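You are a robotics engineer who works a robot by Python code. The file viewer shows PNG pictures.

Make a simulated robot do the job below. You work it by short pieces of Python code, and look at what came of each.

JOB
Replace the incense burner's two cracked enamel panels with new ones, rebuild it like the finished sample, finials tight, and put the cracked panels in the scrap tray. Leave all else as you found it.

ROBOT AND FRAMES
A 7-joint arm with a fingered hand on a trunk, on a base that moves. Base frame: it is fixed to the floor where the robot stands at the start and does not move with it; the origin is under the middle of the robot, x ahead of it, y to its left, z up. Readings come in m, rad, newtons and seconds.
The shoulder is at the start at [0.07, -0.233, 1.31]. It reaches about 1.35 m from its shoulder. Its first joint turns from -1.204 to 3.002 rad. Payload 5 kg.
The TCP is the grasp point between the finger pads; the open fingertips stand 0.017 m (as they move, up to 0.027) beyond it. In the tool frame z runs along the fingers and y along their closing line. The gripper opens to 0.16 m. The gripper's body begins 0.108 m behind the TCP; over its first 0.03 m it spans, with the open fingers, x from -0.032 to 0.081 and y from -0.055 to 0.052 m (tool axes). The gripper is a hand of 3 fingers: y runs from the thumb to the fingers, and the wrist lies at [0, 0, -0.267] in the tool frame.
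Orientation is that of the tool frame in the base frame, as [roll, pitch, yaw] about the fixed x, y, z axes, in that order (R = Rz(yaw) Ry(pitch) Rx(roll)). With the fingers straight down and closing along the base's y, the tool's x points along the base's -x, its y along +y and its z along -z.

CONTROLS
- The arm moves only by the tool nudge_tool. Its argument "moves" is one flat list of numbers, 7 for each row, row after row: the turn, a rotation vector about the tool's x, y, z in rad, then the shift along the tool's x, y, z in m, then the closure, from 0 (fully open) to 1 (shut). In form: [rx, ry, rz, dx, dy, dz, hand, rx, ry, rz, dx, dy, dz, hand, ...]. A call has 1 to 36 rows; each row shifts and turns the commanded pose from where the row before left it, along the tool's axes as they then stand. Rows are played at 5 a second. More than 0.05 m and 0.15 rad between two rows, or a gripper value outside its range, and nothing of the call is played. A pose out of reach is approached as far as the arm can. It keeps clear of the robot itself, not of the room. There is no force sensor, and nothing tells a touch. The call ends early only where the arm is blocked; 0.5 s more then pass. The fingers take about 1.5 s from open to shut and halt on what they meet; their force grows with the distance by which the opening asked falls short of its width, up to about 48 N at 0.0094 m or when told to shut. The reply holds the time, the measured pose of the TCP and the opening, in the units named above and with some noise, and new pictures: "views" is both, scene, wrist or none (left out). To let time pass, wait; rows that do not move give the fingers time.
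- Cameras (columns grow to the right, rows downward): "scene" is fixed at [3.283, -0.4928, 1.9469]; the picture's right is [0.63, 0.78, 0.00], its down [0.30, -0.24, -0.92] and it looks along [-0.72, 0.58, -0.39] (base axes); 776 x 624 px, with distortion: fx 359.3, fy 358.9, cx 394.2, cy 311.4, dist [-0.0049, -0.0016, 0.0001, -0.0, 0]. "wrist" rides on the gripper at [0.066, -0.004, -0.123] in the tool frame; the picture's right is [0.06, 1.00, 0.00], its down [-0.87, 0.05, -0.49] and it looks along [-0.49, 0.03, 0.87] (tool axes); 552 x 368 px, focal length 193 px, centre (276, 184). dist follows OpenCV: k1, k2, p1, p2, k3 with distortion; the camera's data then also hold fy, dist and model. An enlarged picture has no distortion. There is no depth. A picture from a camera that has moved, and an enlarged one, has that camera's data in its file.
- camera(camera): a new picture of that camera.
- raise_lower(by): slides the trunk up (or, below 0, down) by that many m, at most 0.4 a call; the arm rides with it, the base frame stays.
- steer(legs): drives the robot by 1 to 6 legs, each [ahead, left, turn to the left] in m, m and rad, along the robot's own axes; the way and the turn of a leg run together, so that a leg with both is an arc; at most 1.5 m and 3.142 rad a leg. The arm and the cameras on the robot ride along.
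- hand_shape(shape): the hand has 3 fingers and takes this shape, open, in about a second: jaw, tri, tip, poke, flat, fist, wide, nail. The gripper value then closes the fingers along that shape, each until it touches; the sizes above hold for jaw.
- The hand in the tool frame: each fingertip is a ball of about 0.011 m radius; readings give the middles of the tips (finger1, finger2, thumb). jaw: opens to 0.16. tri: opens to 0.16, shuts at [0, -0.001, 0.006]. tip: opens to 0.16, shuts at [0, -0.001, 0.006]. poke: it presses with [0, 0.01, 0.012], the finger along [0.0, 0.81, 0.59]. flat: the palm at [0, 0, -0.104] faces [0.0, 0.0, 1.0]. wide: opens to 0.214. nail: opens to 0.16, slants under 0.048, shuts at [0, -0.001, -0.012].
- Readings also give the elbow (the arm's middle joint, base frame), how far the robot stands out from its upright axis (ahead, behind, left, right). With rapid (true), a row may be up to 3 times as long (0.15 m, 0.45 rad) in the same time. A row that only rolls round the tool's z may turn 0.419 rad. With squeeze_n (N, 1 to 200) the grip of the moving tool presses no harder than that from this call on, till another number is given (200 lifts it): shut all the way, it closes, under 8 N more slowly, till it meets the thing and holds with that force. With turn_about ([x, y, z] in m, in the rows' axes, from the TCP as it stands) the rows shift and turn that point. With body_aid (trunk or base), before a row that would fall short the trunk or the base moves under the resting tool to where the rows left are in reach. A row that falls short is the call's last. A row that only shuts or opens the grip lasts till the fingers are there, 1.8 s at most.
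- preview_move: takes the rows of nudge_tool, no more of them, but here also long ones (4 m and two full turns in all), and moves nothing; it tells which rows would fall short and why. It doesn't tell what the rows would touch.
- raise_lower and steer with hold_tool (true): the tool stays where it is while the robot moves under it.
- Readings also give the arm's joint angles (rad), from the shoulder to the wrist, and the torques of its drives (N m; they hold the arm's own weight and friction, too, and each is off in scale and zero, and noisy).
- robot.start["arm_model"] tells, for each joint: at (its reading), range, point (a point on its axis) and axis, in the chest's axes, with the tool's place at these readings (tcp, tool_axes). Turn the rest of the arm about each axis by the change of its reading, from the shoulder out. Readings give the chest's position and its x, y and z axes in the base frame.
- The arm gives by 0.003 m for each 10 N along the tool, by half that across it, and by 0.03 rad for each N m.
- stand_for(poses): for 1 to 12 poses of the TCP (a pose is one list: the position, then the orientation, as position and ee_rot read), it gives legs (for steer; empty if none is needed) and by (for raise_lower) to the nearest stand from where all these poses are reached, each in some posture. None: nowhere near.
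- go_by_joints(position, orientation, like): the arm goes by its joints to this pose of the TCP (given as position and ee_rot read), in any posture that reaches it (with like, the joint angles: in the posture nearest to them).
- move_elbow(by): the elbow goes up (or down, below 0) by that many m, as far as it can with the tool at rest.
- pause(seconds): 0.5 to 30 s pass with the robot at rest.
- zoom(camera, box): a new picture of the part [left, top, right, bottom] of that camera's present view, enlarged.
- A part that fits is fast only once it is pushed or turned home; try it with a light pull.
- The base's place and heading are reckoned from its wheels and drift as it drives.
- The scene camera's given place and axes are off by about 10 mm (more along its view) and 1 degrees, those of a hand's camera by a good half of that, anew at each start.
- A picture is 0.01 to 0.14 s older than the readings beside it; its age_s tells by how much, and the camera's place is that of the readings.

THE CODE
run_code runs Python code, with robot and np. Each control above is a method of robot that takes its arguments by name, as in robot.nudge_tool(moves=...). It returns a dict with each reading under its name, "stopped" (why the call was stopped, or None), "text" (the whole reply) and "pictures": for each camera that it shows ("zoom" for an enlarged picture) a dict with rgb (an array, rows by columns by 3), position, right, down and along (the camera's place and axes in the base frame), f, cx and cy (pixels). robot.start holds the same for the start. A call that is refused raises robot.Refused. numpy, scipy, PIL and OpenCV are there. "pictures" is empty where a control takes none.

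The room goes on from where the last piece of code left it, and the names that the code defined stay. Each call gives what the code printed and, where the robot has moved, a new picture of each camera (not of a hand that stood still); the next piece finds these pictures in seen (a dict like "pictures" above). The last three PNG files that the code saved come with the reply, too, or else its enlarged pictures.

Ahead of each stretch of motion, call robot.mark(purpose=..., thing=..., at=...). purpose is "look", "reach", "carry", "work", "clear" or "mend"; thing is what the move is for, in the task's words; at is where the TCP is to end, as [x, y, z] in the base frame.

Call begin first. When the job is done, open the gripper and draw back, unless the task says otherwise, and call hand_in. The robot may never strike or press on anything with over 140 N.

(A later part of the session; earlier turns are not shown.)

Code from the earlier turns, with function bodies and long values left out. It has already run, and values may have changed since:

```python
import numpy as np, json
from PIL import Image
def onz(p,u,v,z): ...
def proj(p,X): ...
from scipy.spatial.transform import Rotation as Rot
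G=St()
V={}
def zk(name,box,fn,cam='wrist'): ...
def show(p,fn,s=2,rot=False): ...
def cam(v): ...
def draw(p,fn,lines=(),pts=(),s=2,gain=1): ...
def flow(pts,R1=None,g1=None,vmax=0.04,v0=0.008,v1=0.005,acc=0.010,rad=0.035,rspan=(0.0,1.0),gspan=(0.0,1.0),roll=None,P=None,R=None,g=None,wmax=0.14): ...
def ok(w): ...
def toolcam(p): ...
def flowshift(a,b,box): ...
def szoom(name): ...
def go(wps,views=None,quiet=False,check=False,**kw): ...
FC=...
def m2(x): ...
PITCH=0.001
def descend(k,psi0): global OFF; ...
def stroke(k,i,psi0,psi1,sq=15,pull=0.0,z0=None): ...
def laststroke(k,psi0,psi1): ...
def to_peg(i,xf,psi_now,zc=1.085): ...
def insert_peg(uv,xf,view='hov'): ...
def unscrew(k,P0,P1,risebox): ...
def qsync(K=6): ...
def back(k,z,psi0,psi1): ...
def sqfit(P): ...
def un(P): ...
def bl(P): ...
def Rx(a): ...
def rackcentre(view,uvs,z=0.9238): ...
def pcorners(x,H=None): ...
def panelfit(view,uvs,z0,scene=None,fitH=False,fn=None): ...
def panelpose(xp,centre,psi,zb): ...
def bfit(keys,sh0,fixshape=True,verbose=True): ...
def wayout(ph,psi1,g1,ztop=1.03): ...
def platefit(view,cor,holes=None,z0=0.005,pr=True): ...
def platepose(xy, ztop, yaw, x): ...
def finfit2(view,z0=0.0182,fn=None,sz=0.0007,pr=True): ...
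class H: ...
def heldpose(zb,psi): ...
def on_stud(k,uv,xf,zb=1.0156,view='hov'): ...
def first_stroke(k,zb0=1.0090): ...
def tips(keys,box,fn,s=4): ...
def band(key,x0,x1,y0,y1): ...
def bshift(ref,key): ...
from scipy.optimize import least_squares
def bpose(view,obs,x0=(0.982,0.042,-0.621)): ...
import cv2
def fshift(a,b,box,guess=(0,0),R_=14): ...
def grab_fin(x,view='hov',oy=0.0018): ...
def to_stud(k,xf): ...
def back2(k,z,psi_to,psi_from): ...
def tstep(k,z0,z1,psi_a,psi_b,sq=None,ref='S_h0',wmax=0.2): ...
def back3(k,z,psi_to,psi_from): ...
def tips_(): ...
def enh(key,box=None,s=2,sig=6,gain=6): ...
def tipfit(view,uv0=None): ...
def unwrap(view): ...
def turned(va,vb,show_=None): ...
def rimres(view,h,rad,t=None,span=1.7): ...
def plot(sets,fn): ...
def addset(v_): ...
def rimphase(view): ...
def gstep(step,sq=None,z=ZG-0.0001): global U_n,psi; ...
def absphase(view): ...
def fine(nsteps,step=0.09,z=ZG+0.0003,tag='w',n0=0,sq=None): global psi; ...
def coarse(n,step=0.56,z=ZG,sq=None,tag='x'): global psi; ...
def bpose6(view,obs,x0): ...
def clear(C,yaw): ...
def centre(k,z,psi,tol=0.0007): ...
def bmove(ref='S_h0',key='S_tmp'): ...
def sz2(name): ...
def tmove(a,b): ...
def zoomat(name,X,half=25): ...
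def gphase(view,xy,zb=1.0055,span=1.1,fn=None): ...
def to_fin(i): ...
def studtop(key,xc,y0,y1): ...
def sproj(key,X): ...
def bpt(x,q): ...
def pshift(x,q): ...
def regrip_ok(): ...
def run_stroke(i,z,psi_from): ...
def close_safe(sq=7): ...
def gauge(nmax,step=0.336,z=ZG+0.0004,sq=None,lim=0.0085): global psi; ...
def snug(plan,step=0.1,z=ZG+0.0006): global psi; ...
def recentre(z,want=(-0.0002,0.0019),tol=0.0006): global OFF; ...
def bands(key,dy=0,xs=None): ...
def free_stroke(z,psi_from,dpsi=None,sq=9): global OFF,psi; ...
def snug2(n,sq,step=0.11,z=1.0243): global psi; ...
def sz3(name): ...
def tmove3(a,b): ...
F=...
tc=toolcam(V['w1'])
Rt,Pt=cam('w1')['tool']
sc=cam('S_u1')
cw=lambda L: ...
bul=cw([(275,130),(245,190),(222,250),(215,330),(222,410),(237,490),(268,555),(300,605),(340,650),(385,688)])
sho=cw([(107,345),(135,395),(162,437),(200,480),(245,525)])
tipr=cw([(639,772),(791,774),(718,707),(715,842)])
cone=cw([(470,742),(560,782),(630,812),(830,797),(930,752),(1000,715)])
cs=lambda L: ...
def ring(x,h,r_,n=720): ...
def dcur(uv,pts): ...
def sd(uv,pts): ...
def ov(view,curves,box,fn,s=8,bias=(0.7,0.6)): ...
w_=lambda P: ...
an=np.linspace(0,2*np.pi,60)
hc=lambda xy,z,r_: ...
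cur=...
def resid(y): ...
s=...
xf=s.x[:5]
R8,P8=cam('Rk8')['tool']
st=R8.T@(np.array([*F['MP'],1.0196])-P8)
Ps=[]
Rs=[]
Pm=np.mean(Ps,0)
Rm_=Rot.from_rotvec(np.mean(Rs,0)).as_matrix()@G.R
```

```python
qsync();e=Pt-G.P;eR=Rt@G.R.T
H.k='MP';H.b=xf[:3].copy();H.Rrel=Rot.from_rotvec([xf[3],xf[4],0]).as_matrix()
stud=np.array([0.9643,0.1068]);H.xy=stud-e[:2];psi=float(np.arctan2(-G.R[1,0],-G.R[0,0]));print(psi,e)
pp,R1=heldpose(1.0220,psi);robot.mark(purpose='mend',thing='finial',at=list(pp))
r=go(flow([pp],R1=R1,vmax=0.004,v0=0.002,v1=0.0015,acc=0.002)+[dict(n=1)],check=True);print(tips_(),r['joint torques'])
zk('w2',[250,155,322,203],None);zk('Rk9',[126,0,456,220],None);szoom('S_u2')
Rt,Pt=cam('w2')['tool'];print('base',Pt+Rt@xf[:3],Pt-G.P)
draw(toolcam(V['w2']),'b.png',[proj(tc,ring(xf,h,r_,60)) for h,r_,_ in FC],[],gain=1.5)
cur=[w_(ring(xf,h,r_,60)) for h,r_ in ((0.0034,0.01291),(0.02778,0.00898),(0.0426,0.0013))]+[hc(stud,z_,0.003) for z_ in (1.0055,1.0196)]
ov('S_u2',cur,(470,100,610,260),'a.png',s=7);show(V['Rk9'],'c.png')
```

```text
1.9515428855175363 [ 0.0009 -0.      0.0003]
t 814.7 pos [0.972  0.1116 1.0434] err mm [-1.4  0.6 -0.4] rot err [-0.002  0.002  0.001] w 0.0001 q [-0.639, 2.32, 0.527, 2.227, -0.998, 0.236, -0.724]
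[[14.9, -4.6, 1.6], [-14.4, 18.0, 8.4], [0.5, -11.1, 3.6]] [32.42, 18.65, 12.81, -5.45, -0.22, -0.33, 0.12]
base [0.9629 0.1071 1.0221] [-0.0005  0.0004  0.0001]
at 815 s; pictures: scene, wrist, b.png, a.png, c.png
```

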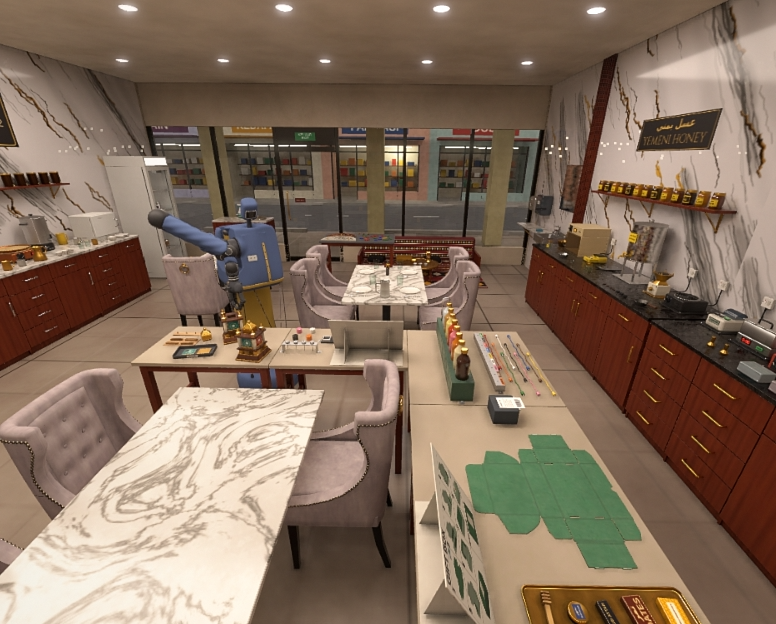

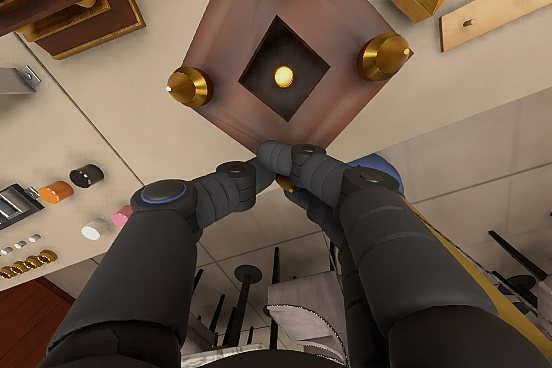

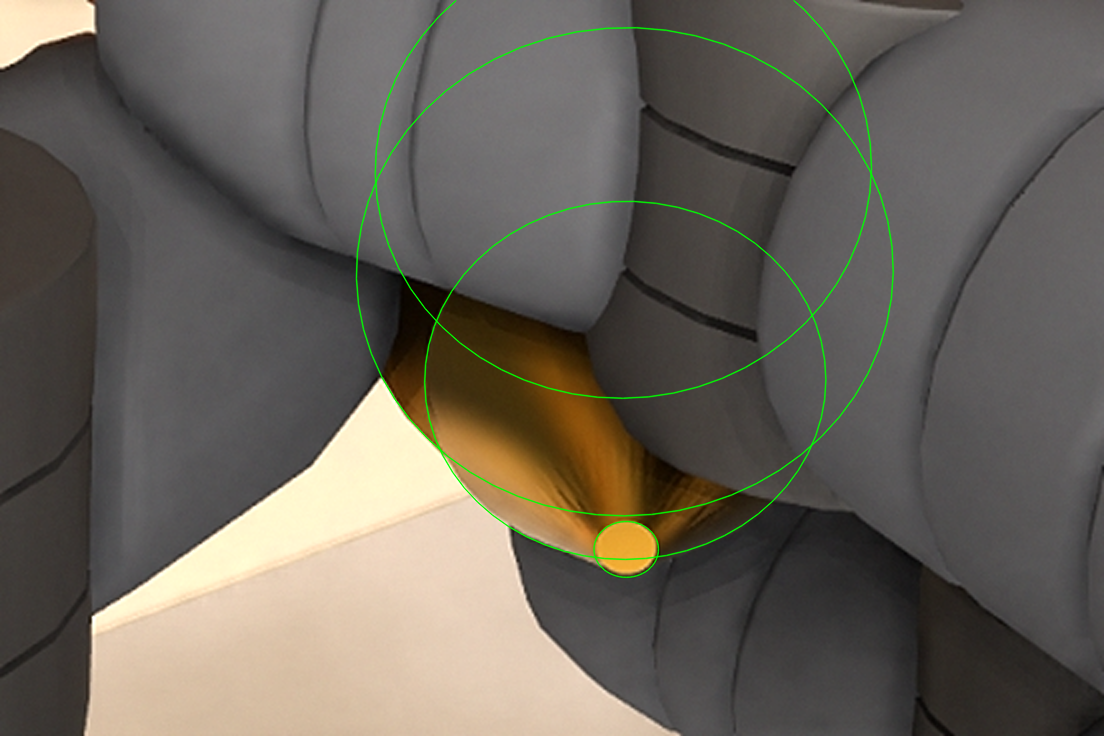

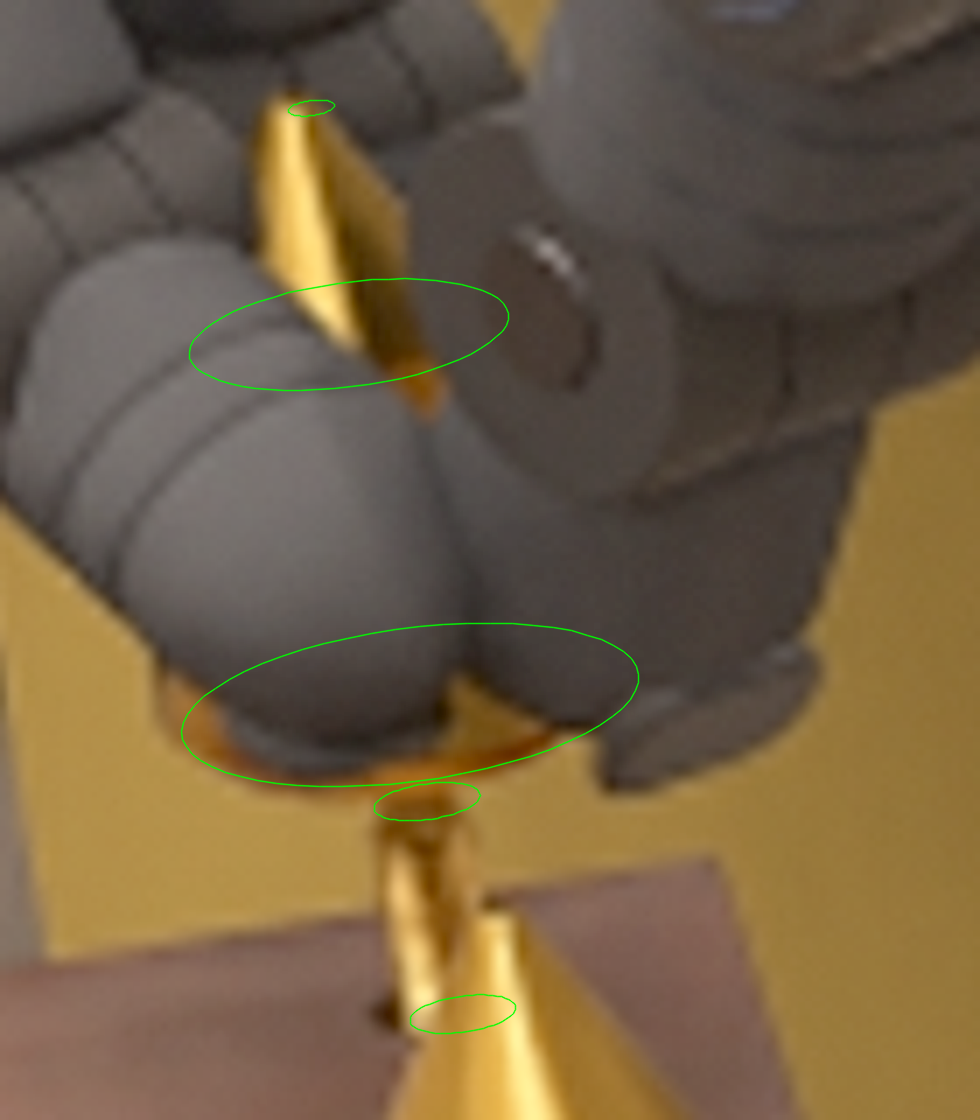

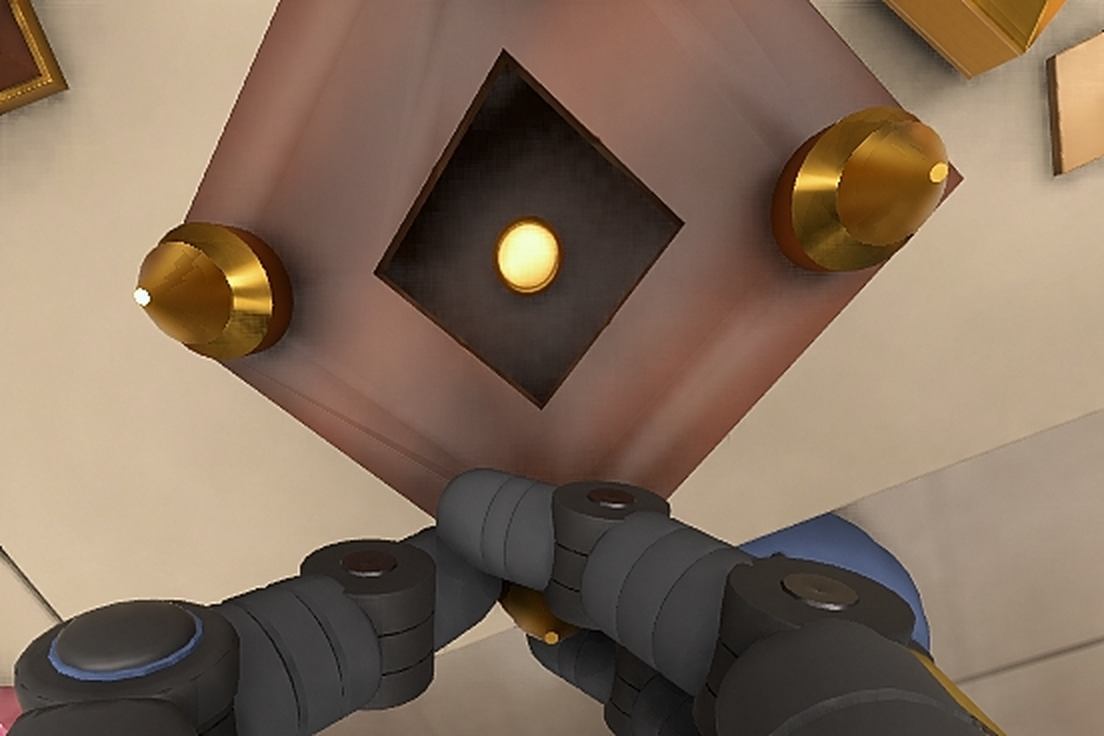

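```python
bx2,F2=bpose('Rk9',[('PP',.046,1.0478,(141.5,297)),('MM',.046,1.0478,(938,172)),('PM',.0245,1.0055,(504,48)),('MM',.0245,1.0055,(685,223)),('MP',.0245,1.0055,(542,409)),('PP',.0245,1.0055,(374,272)),('MM',.064,1.0055,(964,179))],x0=(0.99,0.06,-0.2))
b=Pt+Rt@xf[:3];d=F2['MP']-b[:2];rr=np.array([0.63,0.78]);aa=np.array([-0.78,0.63]);print(F2['MP'],'stud-base: right',d@rr*1000,'away',d@aa*1000)
print(F2['MM'],F2['PP'])
```

```text
burner [ 0.9984  0.0521 -0.2058 -0.0002] rms 0.92
[0.9627 0.1066] stud-base: right -0.5698751442169997 away -0.23121905819786154
[0.9439 0.0165] [1.0528 0.0878]
at 815 s; pictures: none, as the robot has not moved
```

```python
H.xy=H.xy+np.array([-0.0005,0.0012])
pa,R1=heldpose(1.0208,psi);pp,_=heldpose(1.0156,psi);robot.mark(purpose='mend',thing='finial',at=list(pp))
r=go(flow([pa,pp],R1=R1,vmax=0.002,v0=0.0015,v1=0.0012,acc=0.001,rad=0.0008)+[dict(n=1)],check=True);print(tips_(),r['joint torques'])
zk('w2',[250,155,322,203],None);szoom('S_u2')
Rt,Pt=cam('w2')['tool'];print('base',Pt+Rt@xf[:3],Pt-G.P)
draw(toolcam(V['w2']),'b.png',[proj(tc,ring(xf,h,r_,60)) for h,r_,_ in FC],[],gain=1.5)
cur=[w_(ring(xf,h,r_,60)) for h,r_ in ((0.0034,0.01291),(0.02778,0.00898),(0.0426,0.0013))]+[hc(stud,z_,0.003) for z_ in (1.0055,1.0196)]
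ov('S_u2',cur,(470,100,610,260),'a.png',s=7)
```

```text
t 815.8 pos [0.9733 0.1123 1.0363] err mm [ 0.4  0.1 -1.1] rot err [-0.002  0.002  0.001] w 0.0001 q [-0.649, 2.321, 0.525, 2.227, -0.99, 0.223, -0.721]
[[14.9, -4.6, 1.6], [-14.4, 18.0, 8.4], [0.5, -11.1, 3.6]] [32.75, 20.71, 13.75, -4.51, -0.16, -0.51, -0.03]
base [0.9642 0.1077 1.015 ] [ 0.0013 -0.0002 -0.0006]
at 816 s; pictures: scene, wrist, b.png, a.png
```

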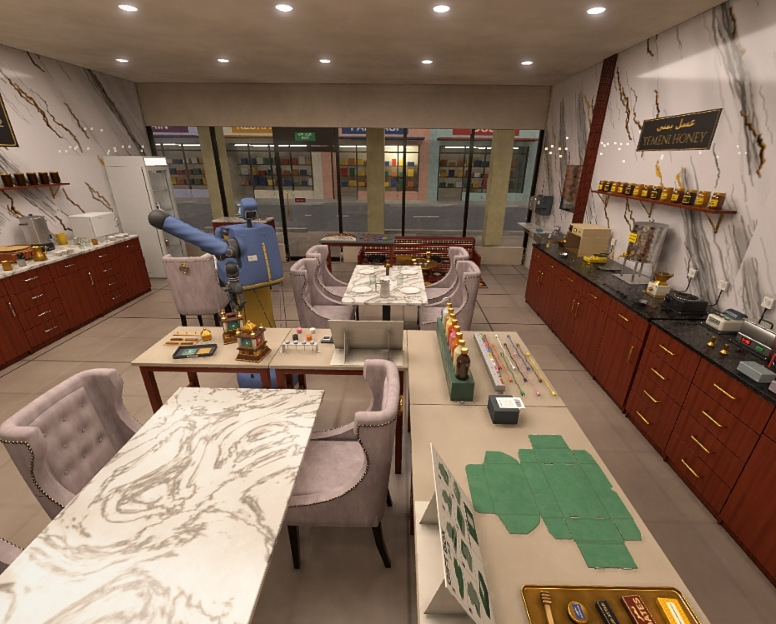

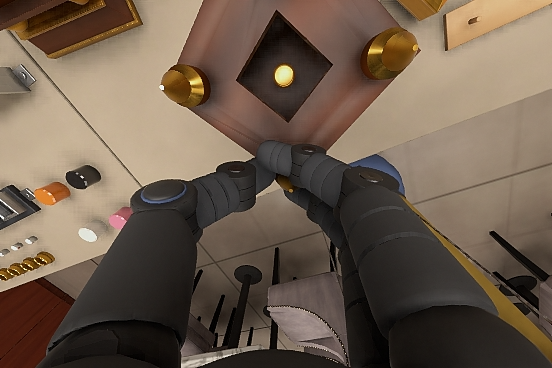

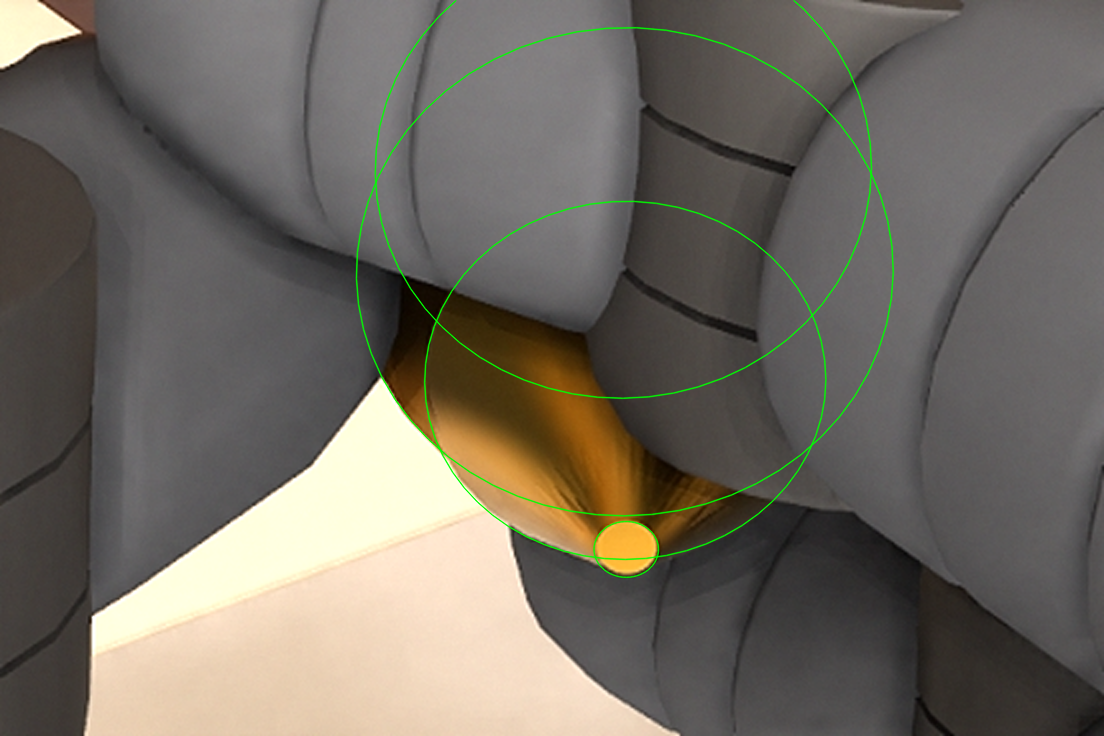

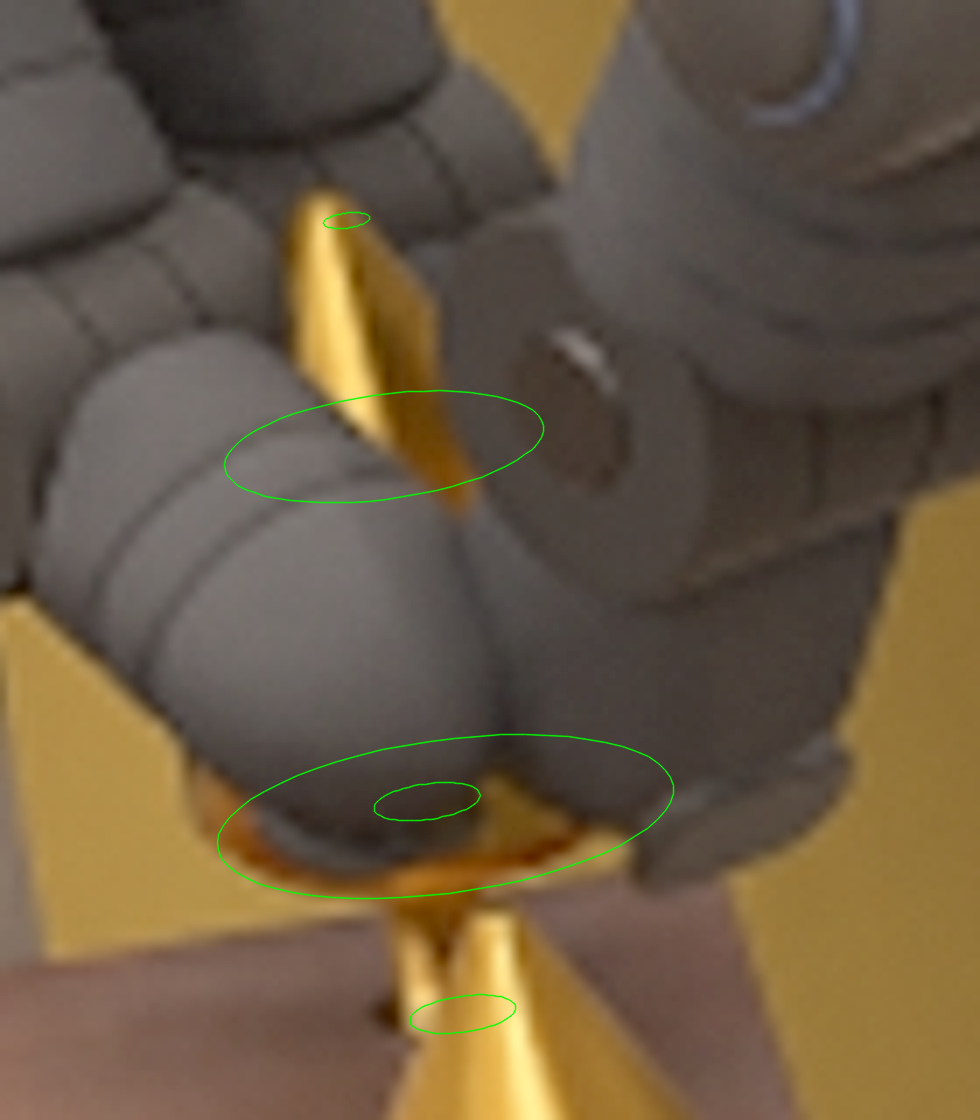

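```python
pp0,R1=heldpose(1.0156,psi);H.b=H.b+np.array([0.0011,0,0]);H.xy=(pp0+R1@H.b)[:2];print(H.xy)
zb0=1.0088;pp,R1=heldpose(zb0,psi)
def held_turn(psi0,psi1,zb0,wmax=0.30):
    tot=psi0-psi1;x=np.linspace(0,tot,400);v=np.minimum(wmax,np.sqrt(0.08**2+2*0.06*np.minimum(x,tot-x+0.1)))
    T=np.r_[0,np.cumsum(np.diff(x)/((v[1:]+v[:-1])/2))];n=int(np.ceil(T[-1]));w=[]
    for xi in np.interp(np.arange(1,n+1)/n*T[-1],T,x):
        p,R=heldpose(zb0-xi/(2*np.pi)*PITCH,psi0-xi);w.append(dict(p=p,R=R,n=1))
    return w
for pe in (-1.5,-1.3,-1.1,-0.9):
    w=flow([pp],R1=R1,vmax=0.003,v0=0.002,v1=0.0015,acc=0.001)+held_turn(psi,pe,zb0)
    if ok(w): break
print(pe,len(w))
robot.mark(purpose='mend',thing='finial',at=list(w[-1]['p']))
r=go(w,rapid=True,check=True);psi=pe;print(tips_(),r['joint torques'])
zk('w2',[250,155,322,203],None);szoom('S_u3');print(bshift('S_u2','S_u3'))
Rt,Pt=cam('w2')['tool'];print('base',Pt+Rt@H.b,Pt-G.P)
draw(toolcam(V['w2']),'b.png',[proj(tc,ring(xf,h,r_,60)) for h,r_,_ in FC],[],gain=1.5);show(V['S_u3'],'a.png')
```

```text
[0.9633 0.107 ]
-1.5 17
t 819.7 pos [0.9526 0.1047 1.0315] err mm [ 0.1 -0.3  1.5] rot err [-0.005 -0.002 -0.008] w 0.0001 q [-0.768, 2.218, 0.696, 2.183, -1.171, 0.323, 2.667]
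[[15.0, -6.0, 0.9], [-15.6, 15.4, 9.4], [-0.3, -10.0, 3.6]] [30.28, 19.96, 12.8, -1.08, 0.67, 0.62, 0.02]
[(0.06, -0.05), (0.03, -0.02), (0.05, -0.21)]
base [0.9635 0.1068 1.0094] [0.0002 0.     0.0012]
at 820 s; pictures: scene, wrist, b.png, a.png
```

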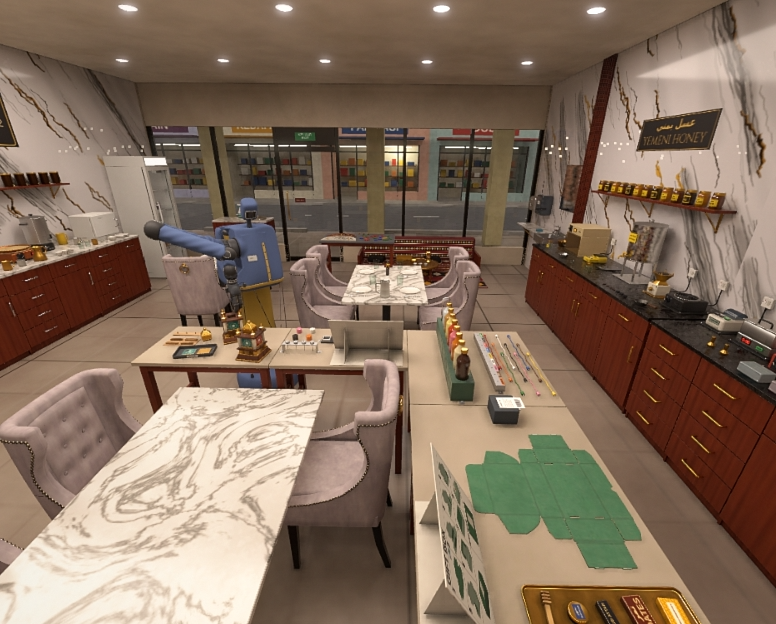

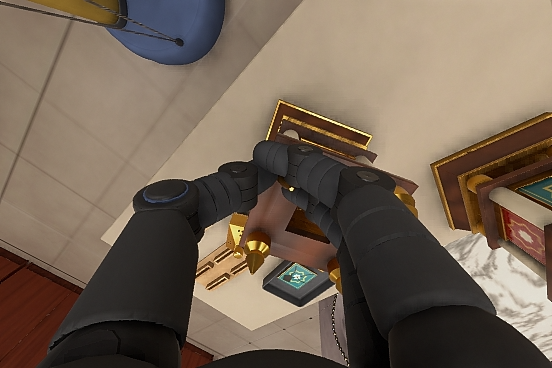

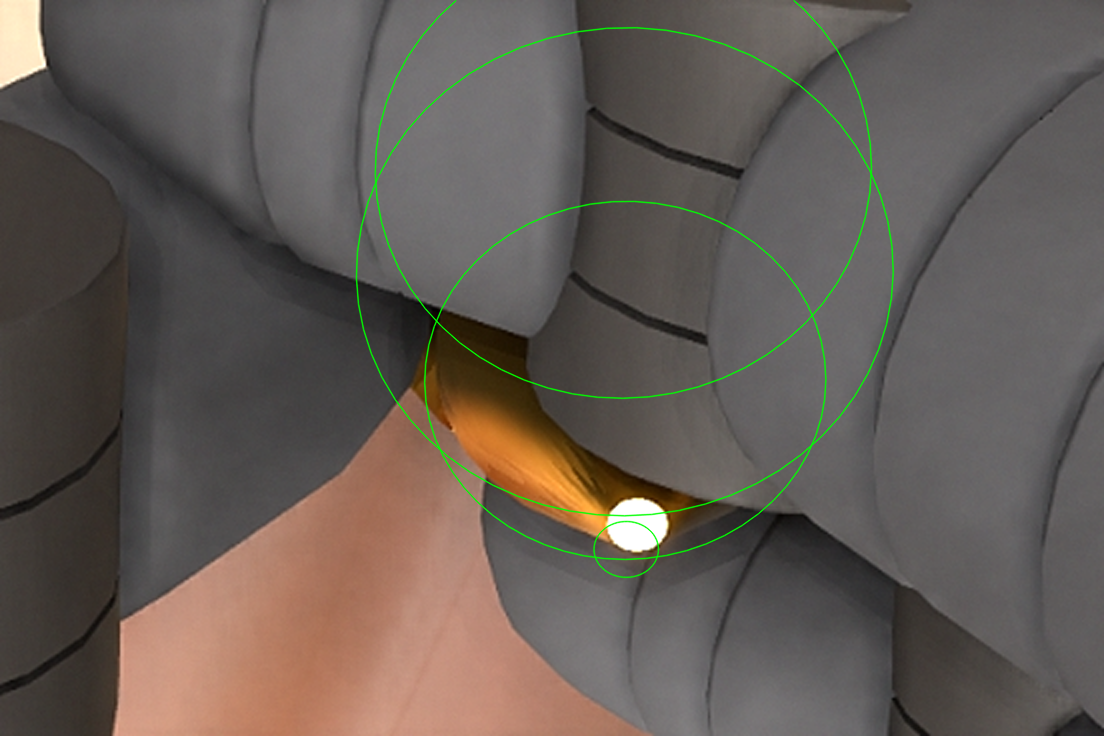

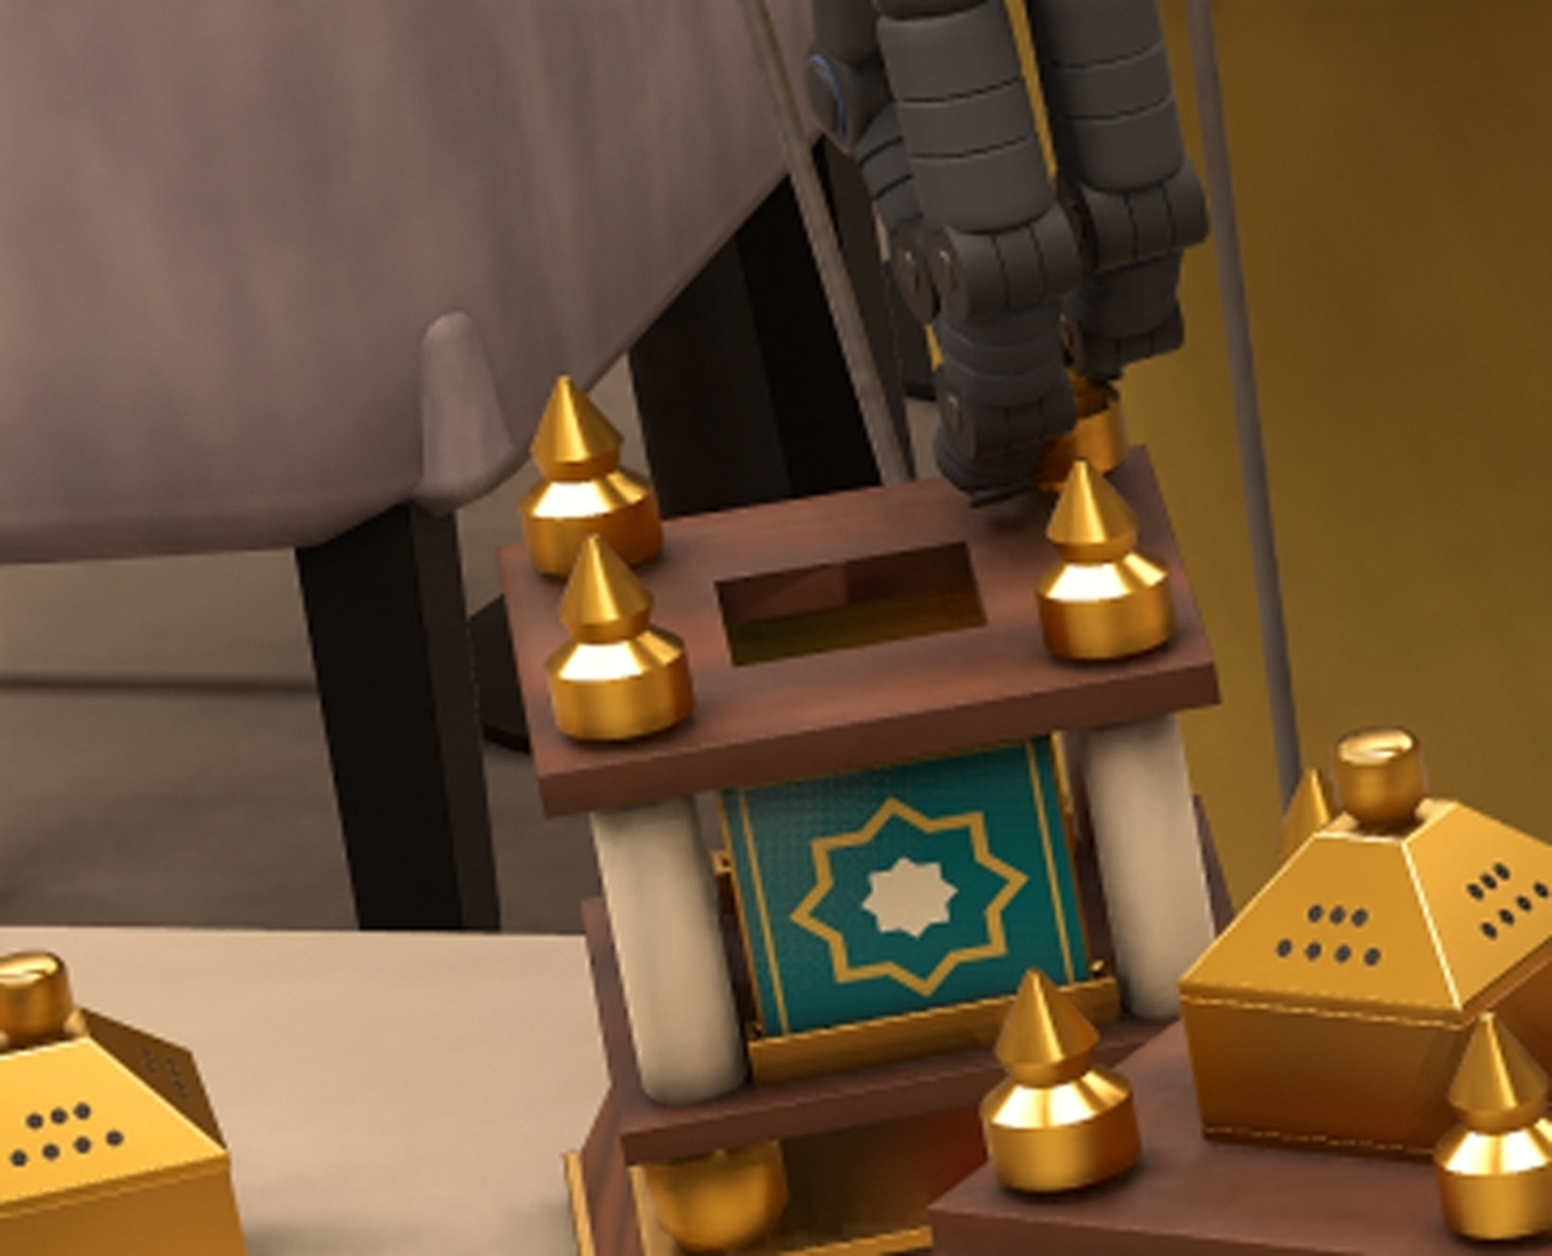

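```python
robot.mark(purpose='mend',thing='finial',at=[0.9526,0.1047,1.045])
qsync()
for i in range(2):
    dz=0.004
    r=go([dict(p=G.P+[0,0,dz/2],n=1),dict(p=G.P+[0,0,dz],n=1)],quiet=True);szoom('S_tmp')
    m,b=bmove('S_u3','S_tmp');fs=flowshift(V['S_u3'],V['S_tmp'],(548,222,566,243))
    print(r['t'],((np.array(r['position'])-G.P)*1000).round(1),tips_(),r['joint torques'],round(m,2),fs)
    if m>3: break
show(V['S_tmp'],'a.png');zk('w2',[240,145,332,207],None);show(V['w2'],'b.png')
```

```text
820.5 [ 0.2  0.8 -2.3] [[15.0, -6.0, 0.9], [-14.7, 16.9, 10.3], [-0.3, -10.0, 3.6]] [33.59, 20.08, 16.94, -3.1, 0.78, 0.45, 0.11] 0.05 (np.float64(-0.02), np.float64(-0.01), 1.0)
821.4 [-0.3 -0.4 -5.4] [[15.0, -5.1, 1.0], [-15.1, 17.7, 10.8], [0.3, -9.0, 4.6]] [38.91, 22.77, 19.81, -5.6, 0.99, 0.44, 0.03] 0.04 (np.float64(-0.12), np.float64(-0.03), 1.0)
at 821 s; pictures: scene, wrist, a.png, b.png
```

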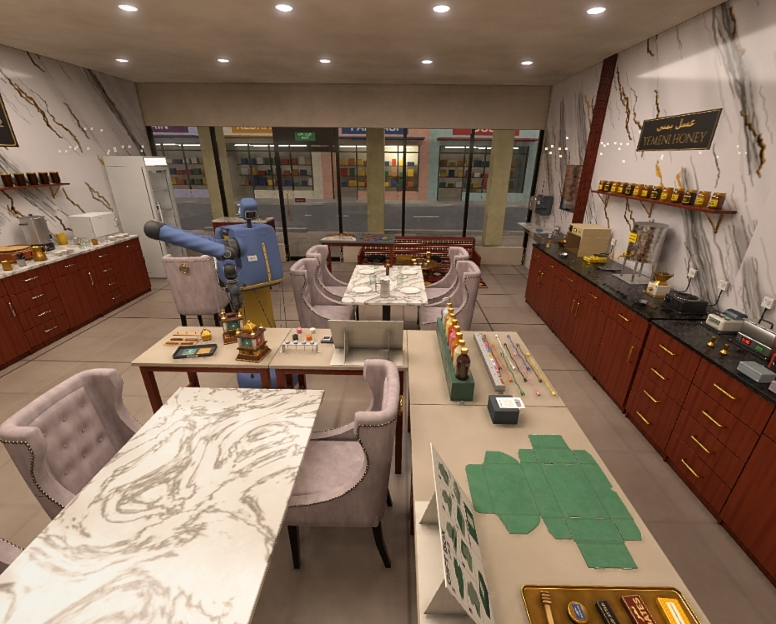

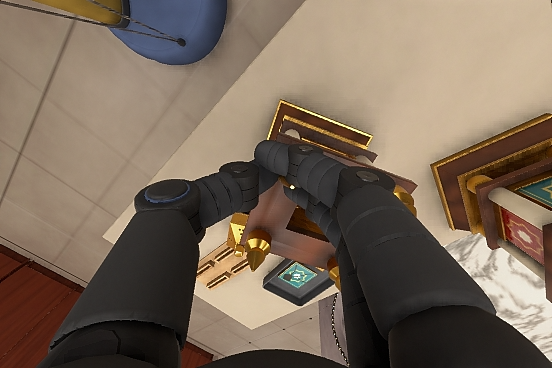

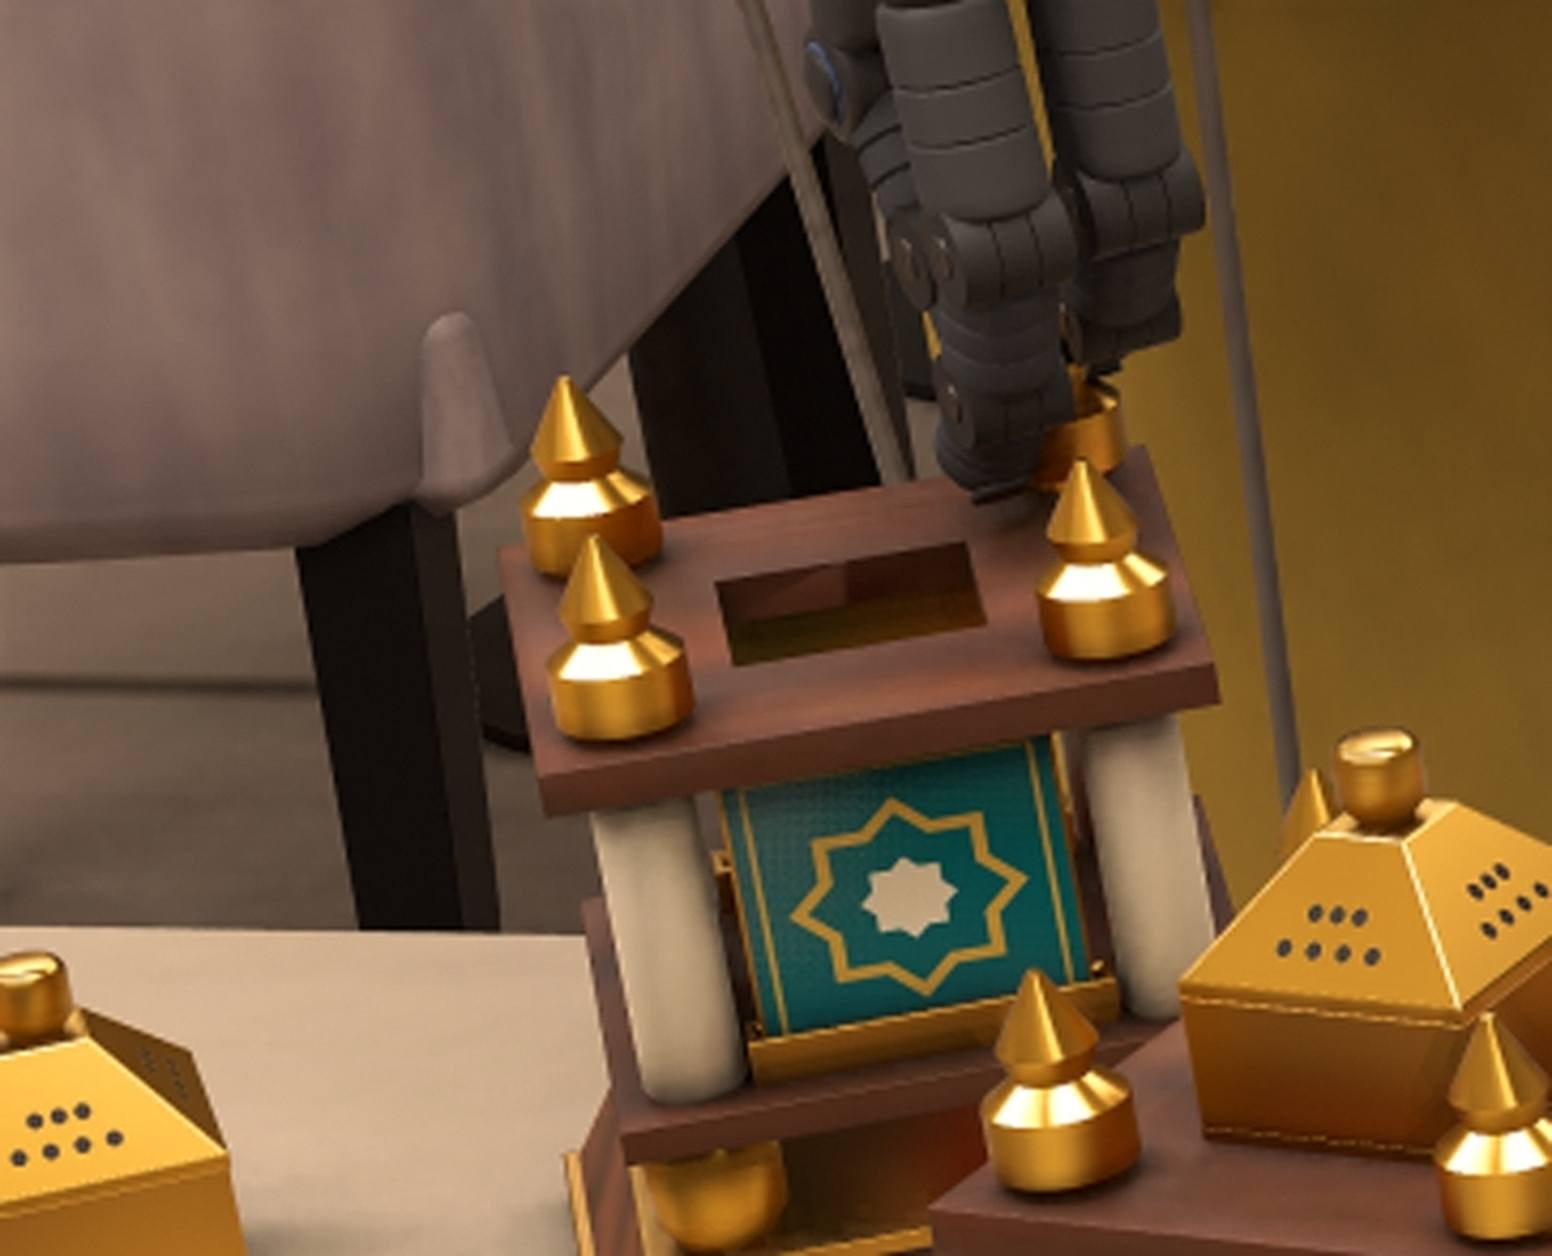

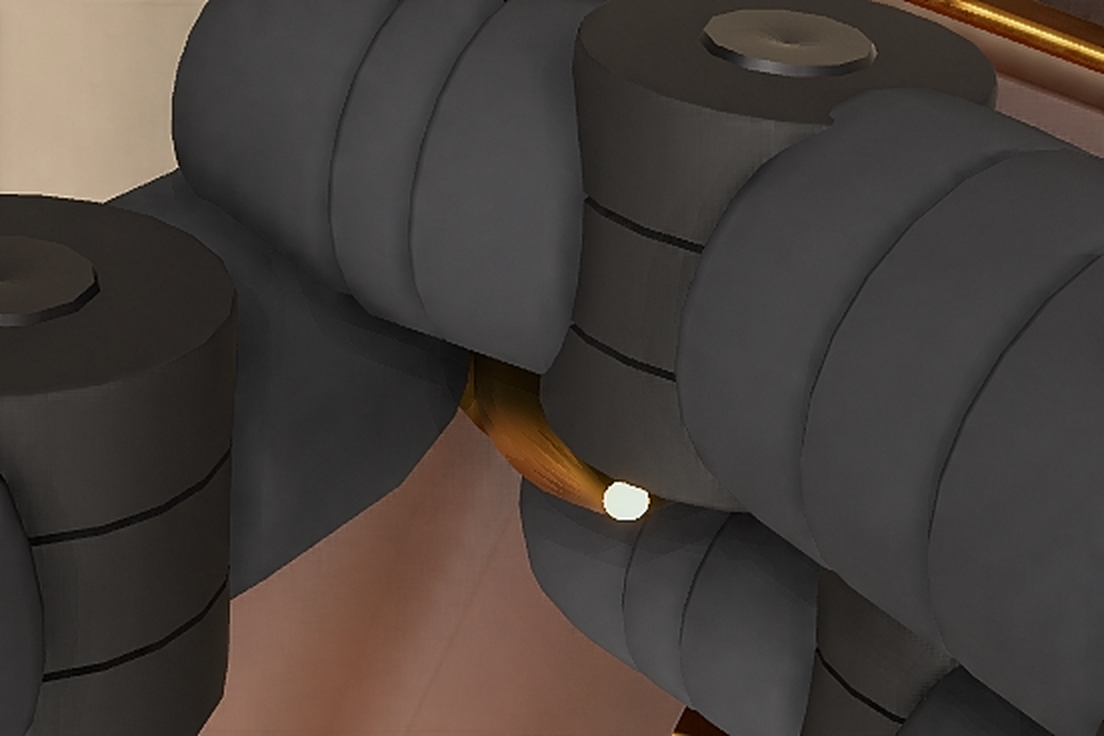

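```python
print(qsync(),G.P)
robot.mark(purpose='mend',thing='finial',at=[0.9526,0.1047,1.045])
piv=np.array([0.008,0.013,0.008])
for i in range(3):
    w=[];P_,R_=G.P.copy(),G.R.copy()
    for s_ in (0.5,1.0):
        R2=R_@Rot.from_rotvec([0,-0.06*s_,0]).as_matrix();w.append(dict(p=P_+R_@piv-R2@piv+[0,0,0.001*s_],R=R2,n=1))
    r=go(w,quiet=True,check=True);szoom('S_tmp')
    m,b=bmove('S_u3','S_tmp');fs=flowshift(V['S_u3'],V['S_tmp'],(548,222,566,243))
    er=(np.array(r['position'])-G.P)*1000
    print(r['t'],er.round(1),tips_(),r['joint torques'],round(m,2),fs)
    if m>2.5 or er[2]>-1.5: break
show(V['S_tmp'],'a.png');zk('w2',[240,145,332,207],None);show(V['w2'],'b.png')
```

```text
[ 0.4  0.5 -0. ] [0.9526 0.1051 1.0383]
822.3 [ 1.  -1.1 -5.1] [[14.7, -6.7, 2.0], [-14.6, 16.7, 11.7], [-0.3, -7.9, 4.1]] [40.2, 19.73, 19.5, -4.59, 0.27, 0.5, 0.06] 0.11 (np.float64(-0.05), np.float64(-0.04), 1.0)
823.2 [ 0.4 -2.  -1.4] [[15.4, -4.1, 3.4], [-14.2, 10.6, 9.7], [-0.3, -7.9, 4.1]] [35.04, 18.68, 17.54, -1.01, 1.8, 0.75, -0.09] 0.19 (np.float64(-0.11), np.float64(-0.06), 0.99)
at 823 s; pictures: scene, wrist, a.png, b.png
```

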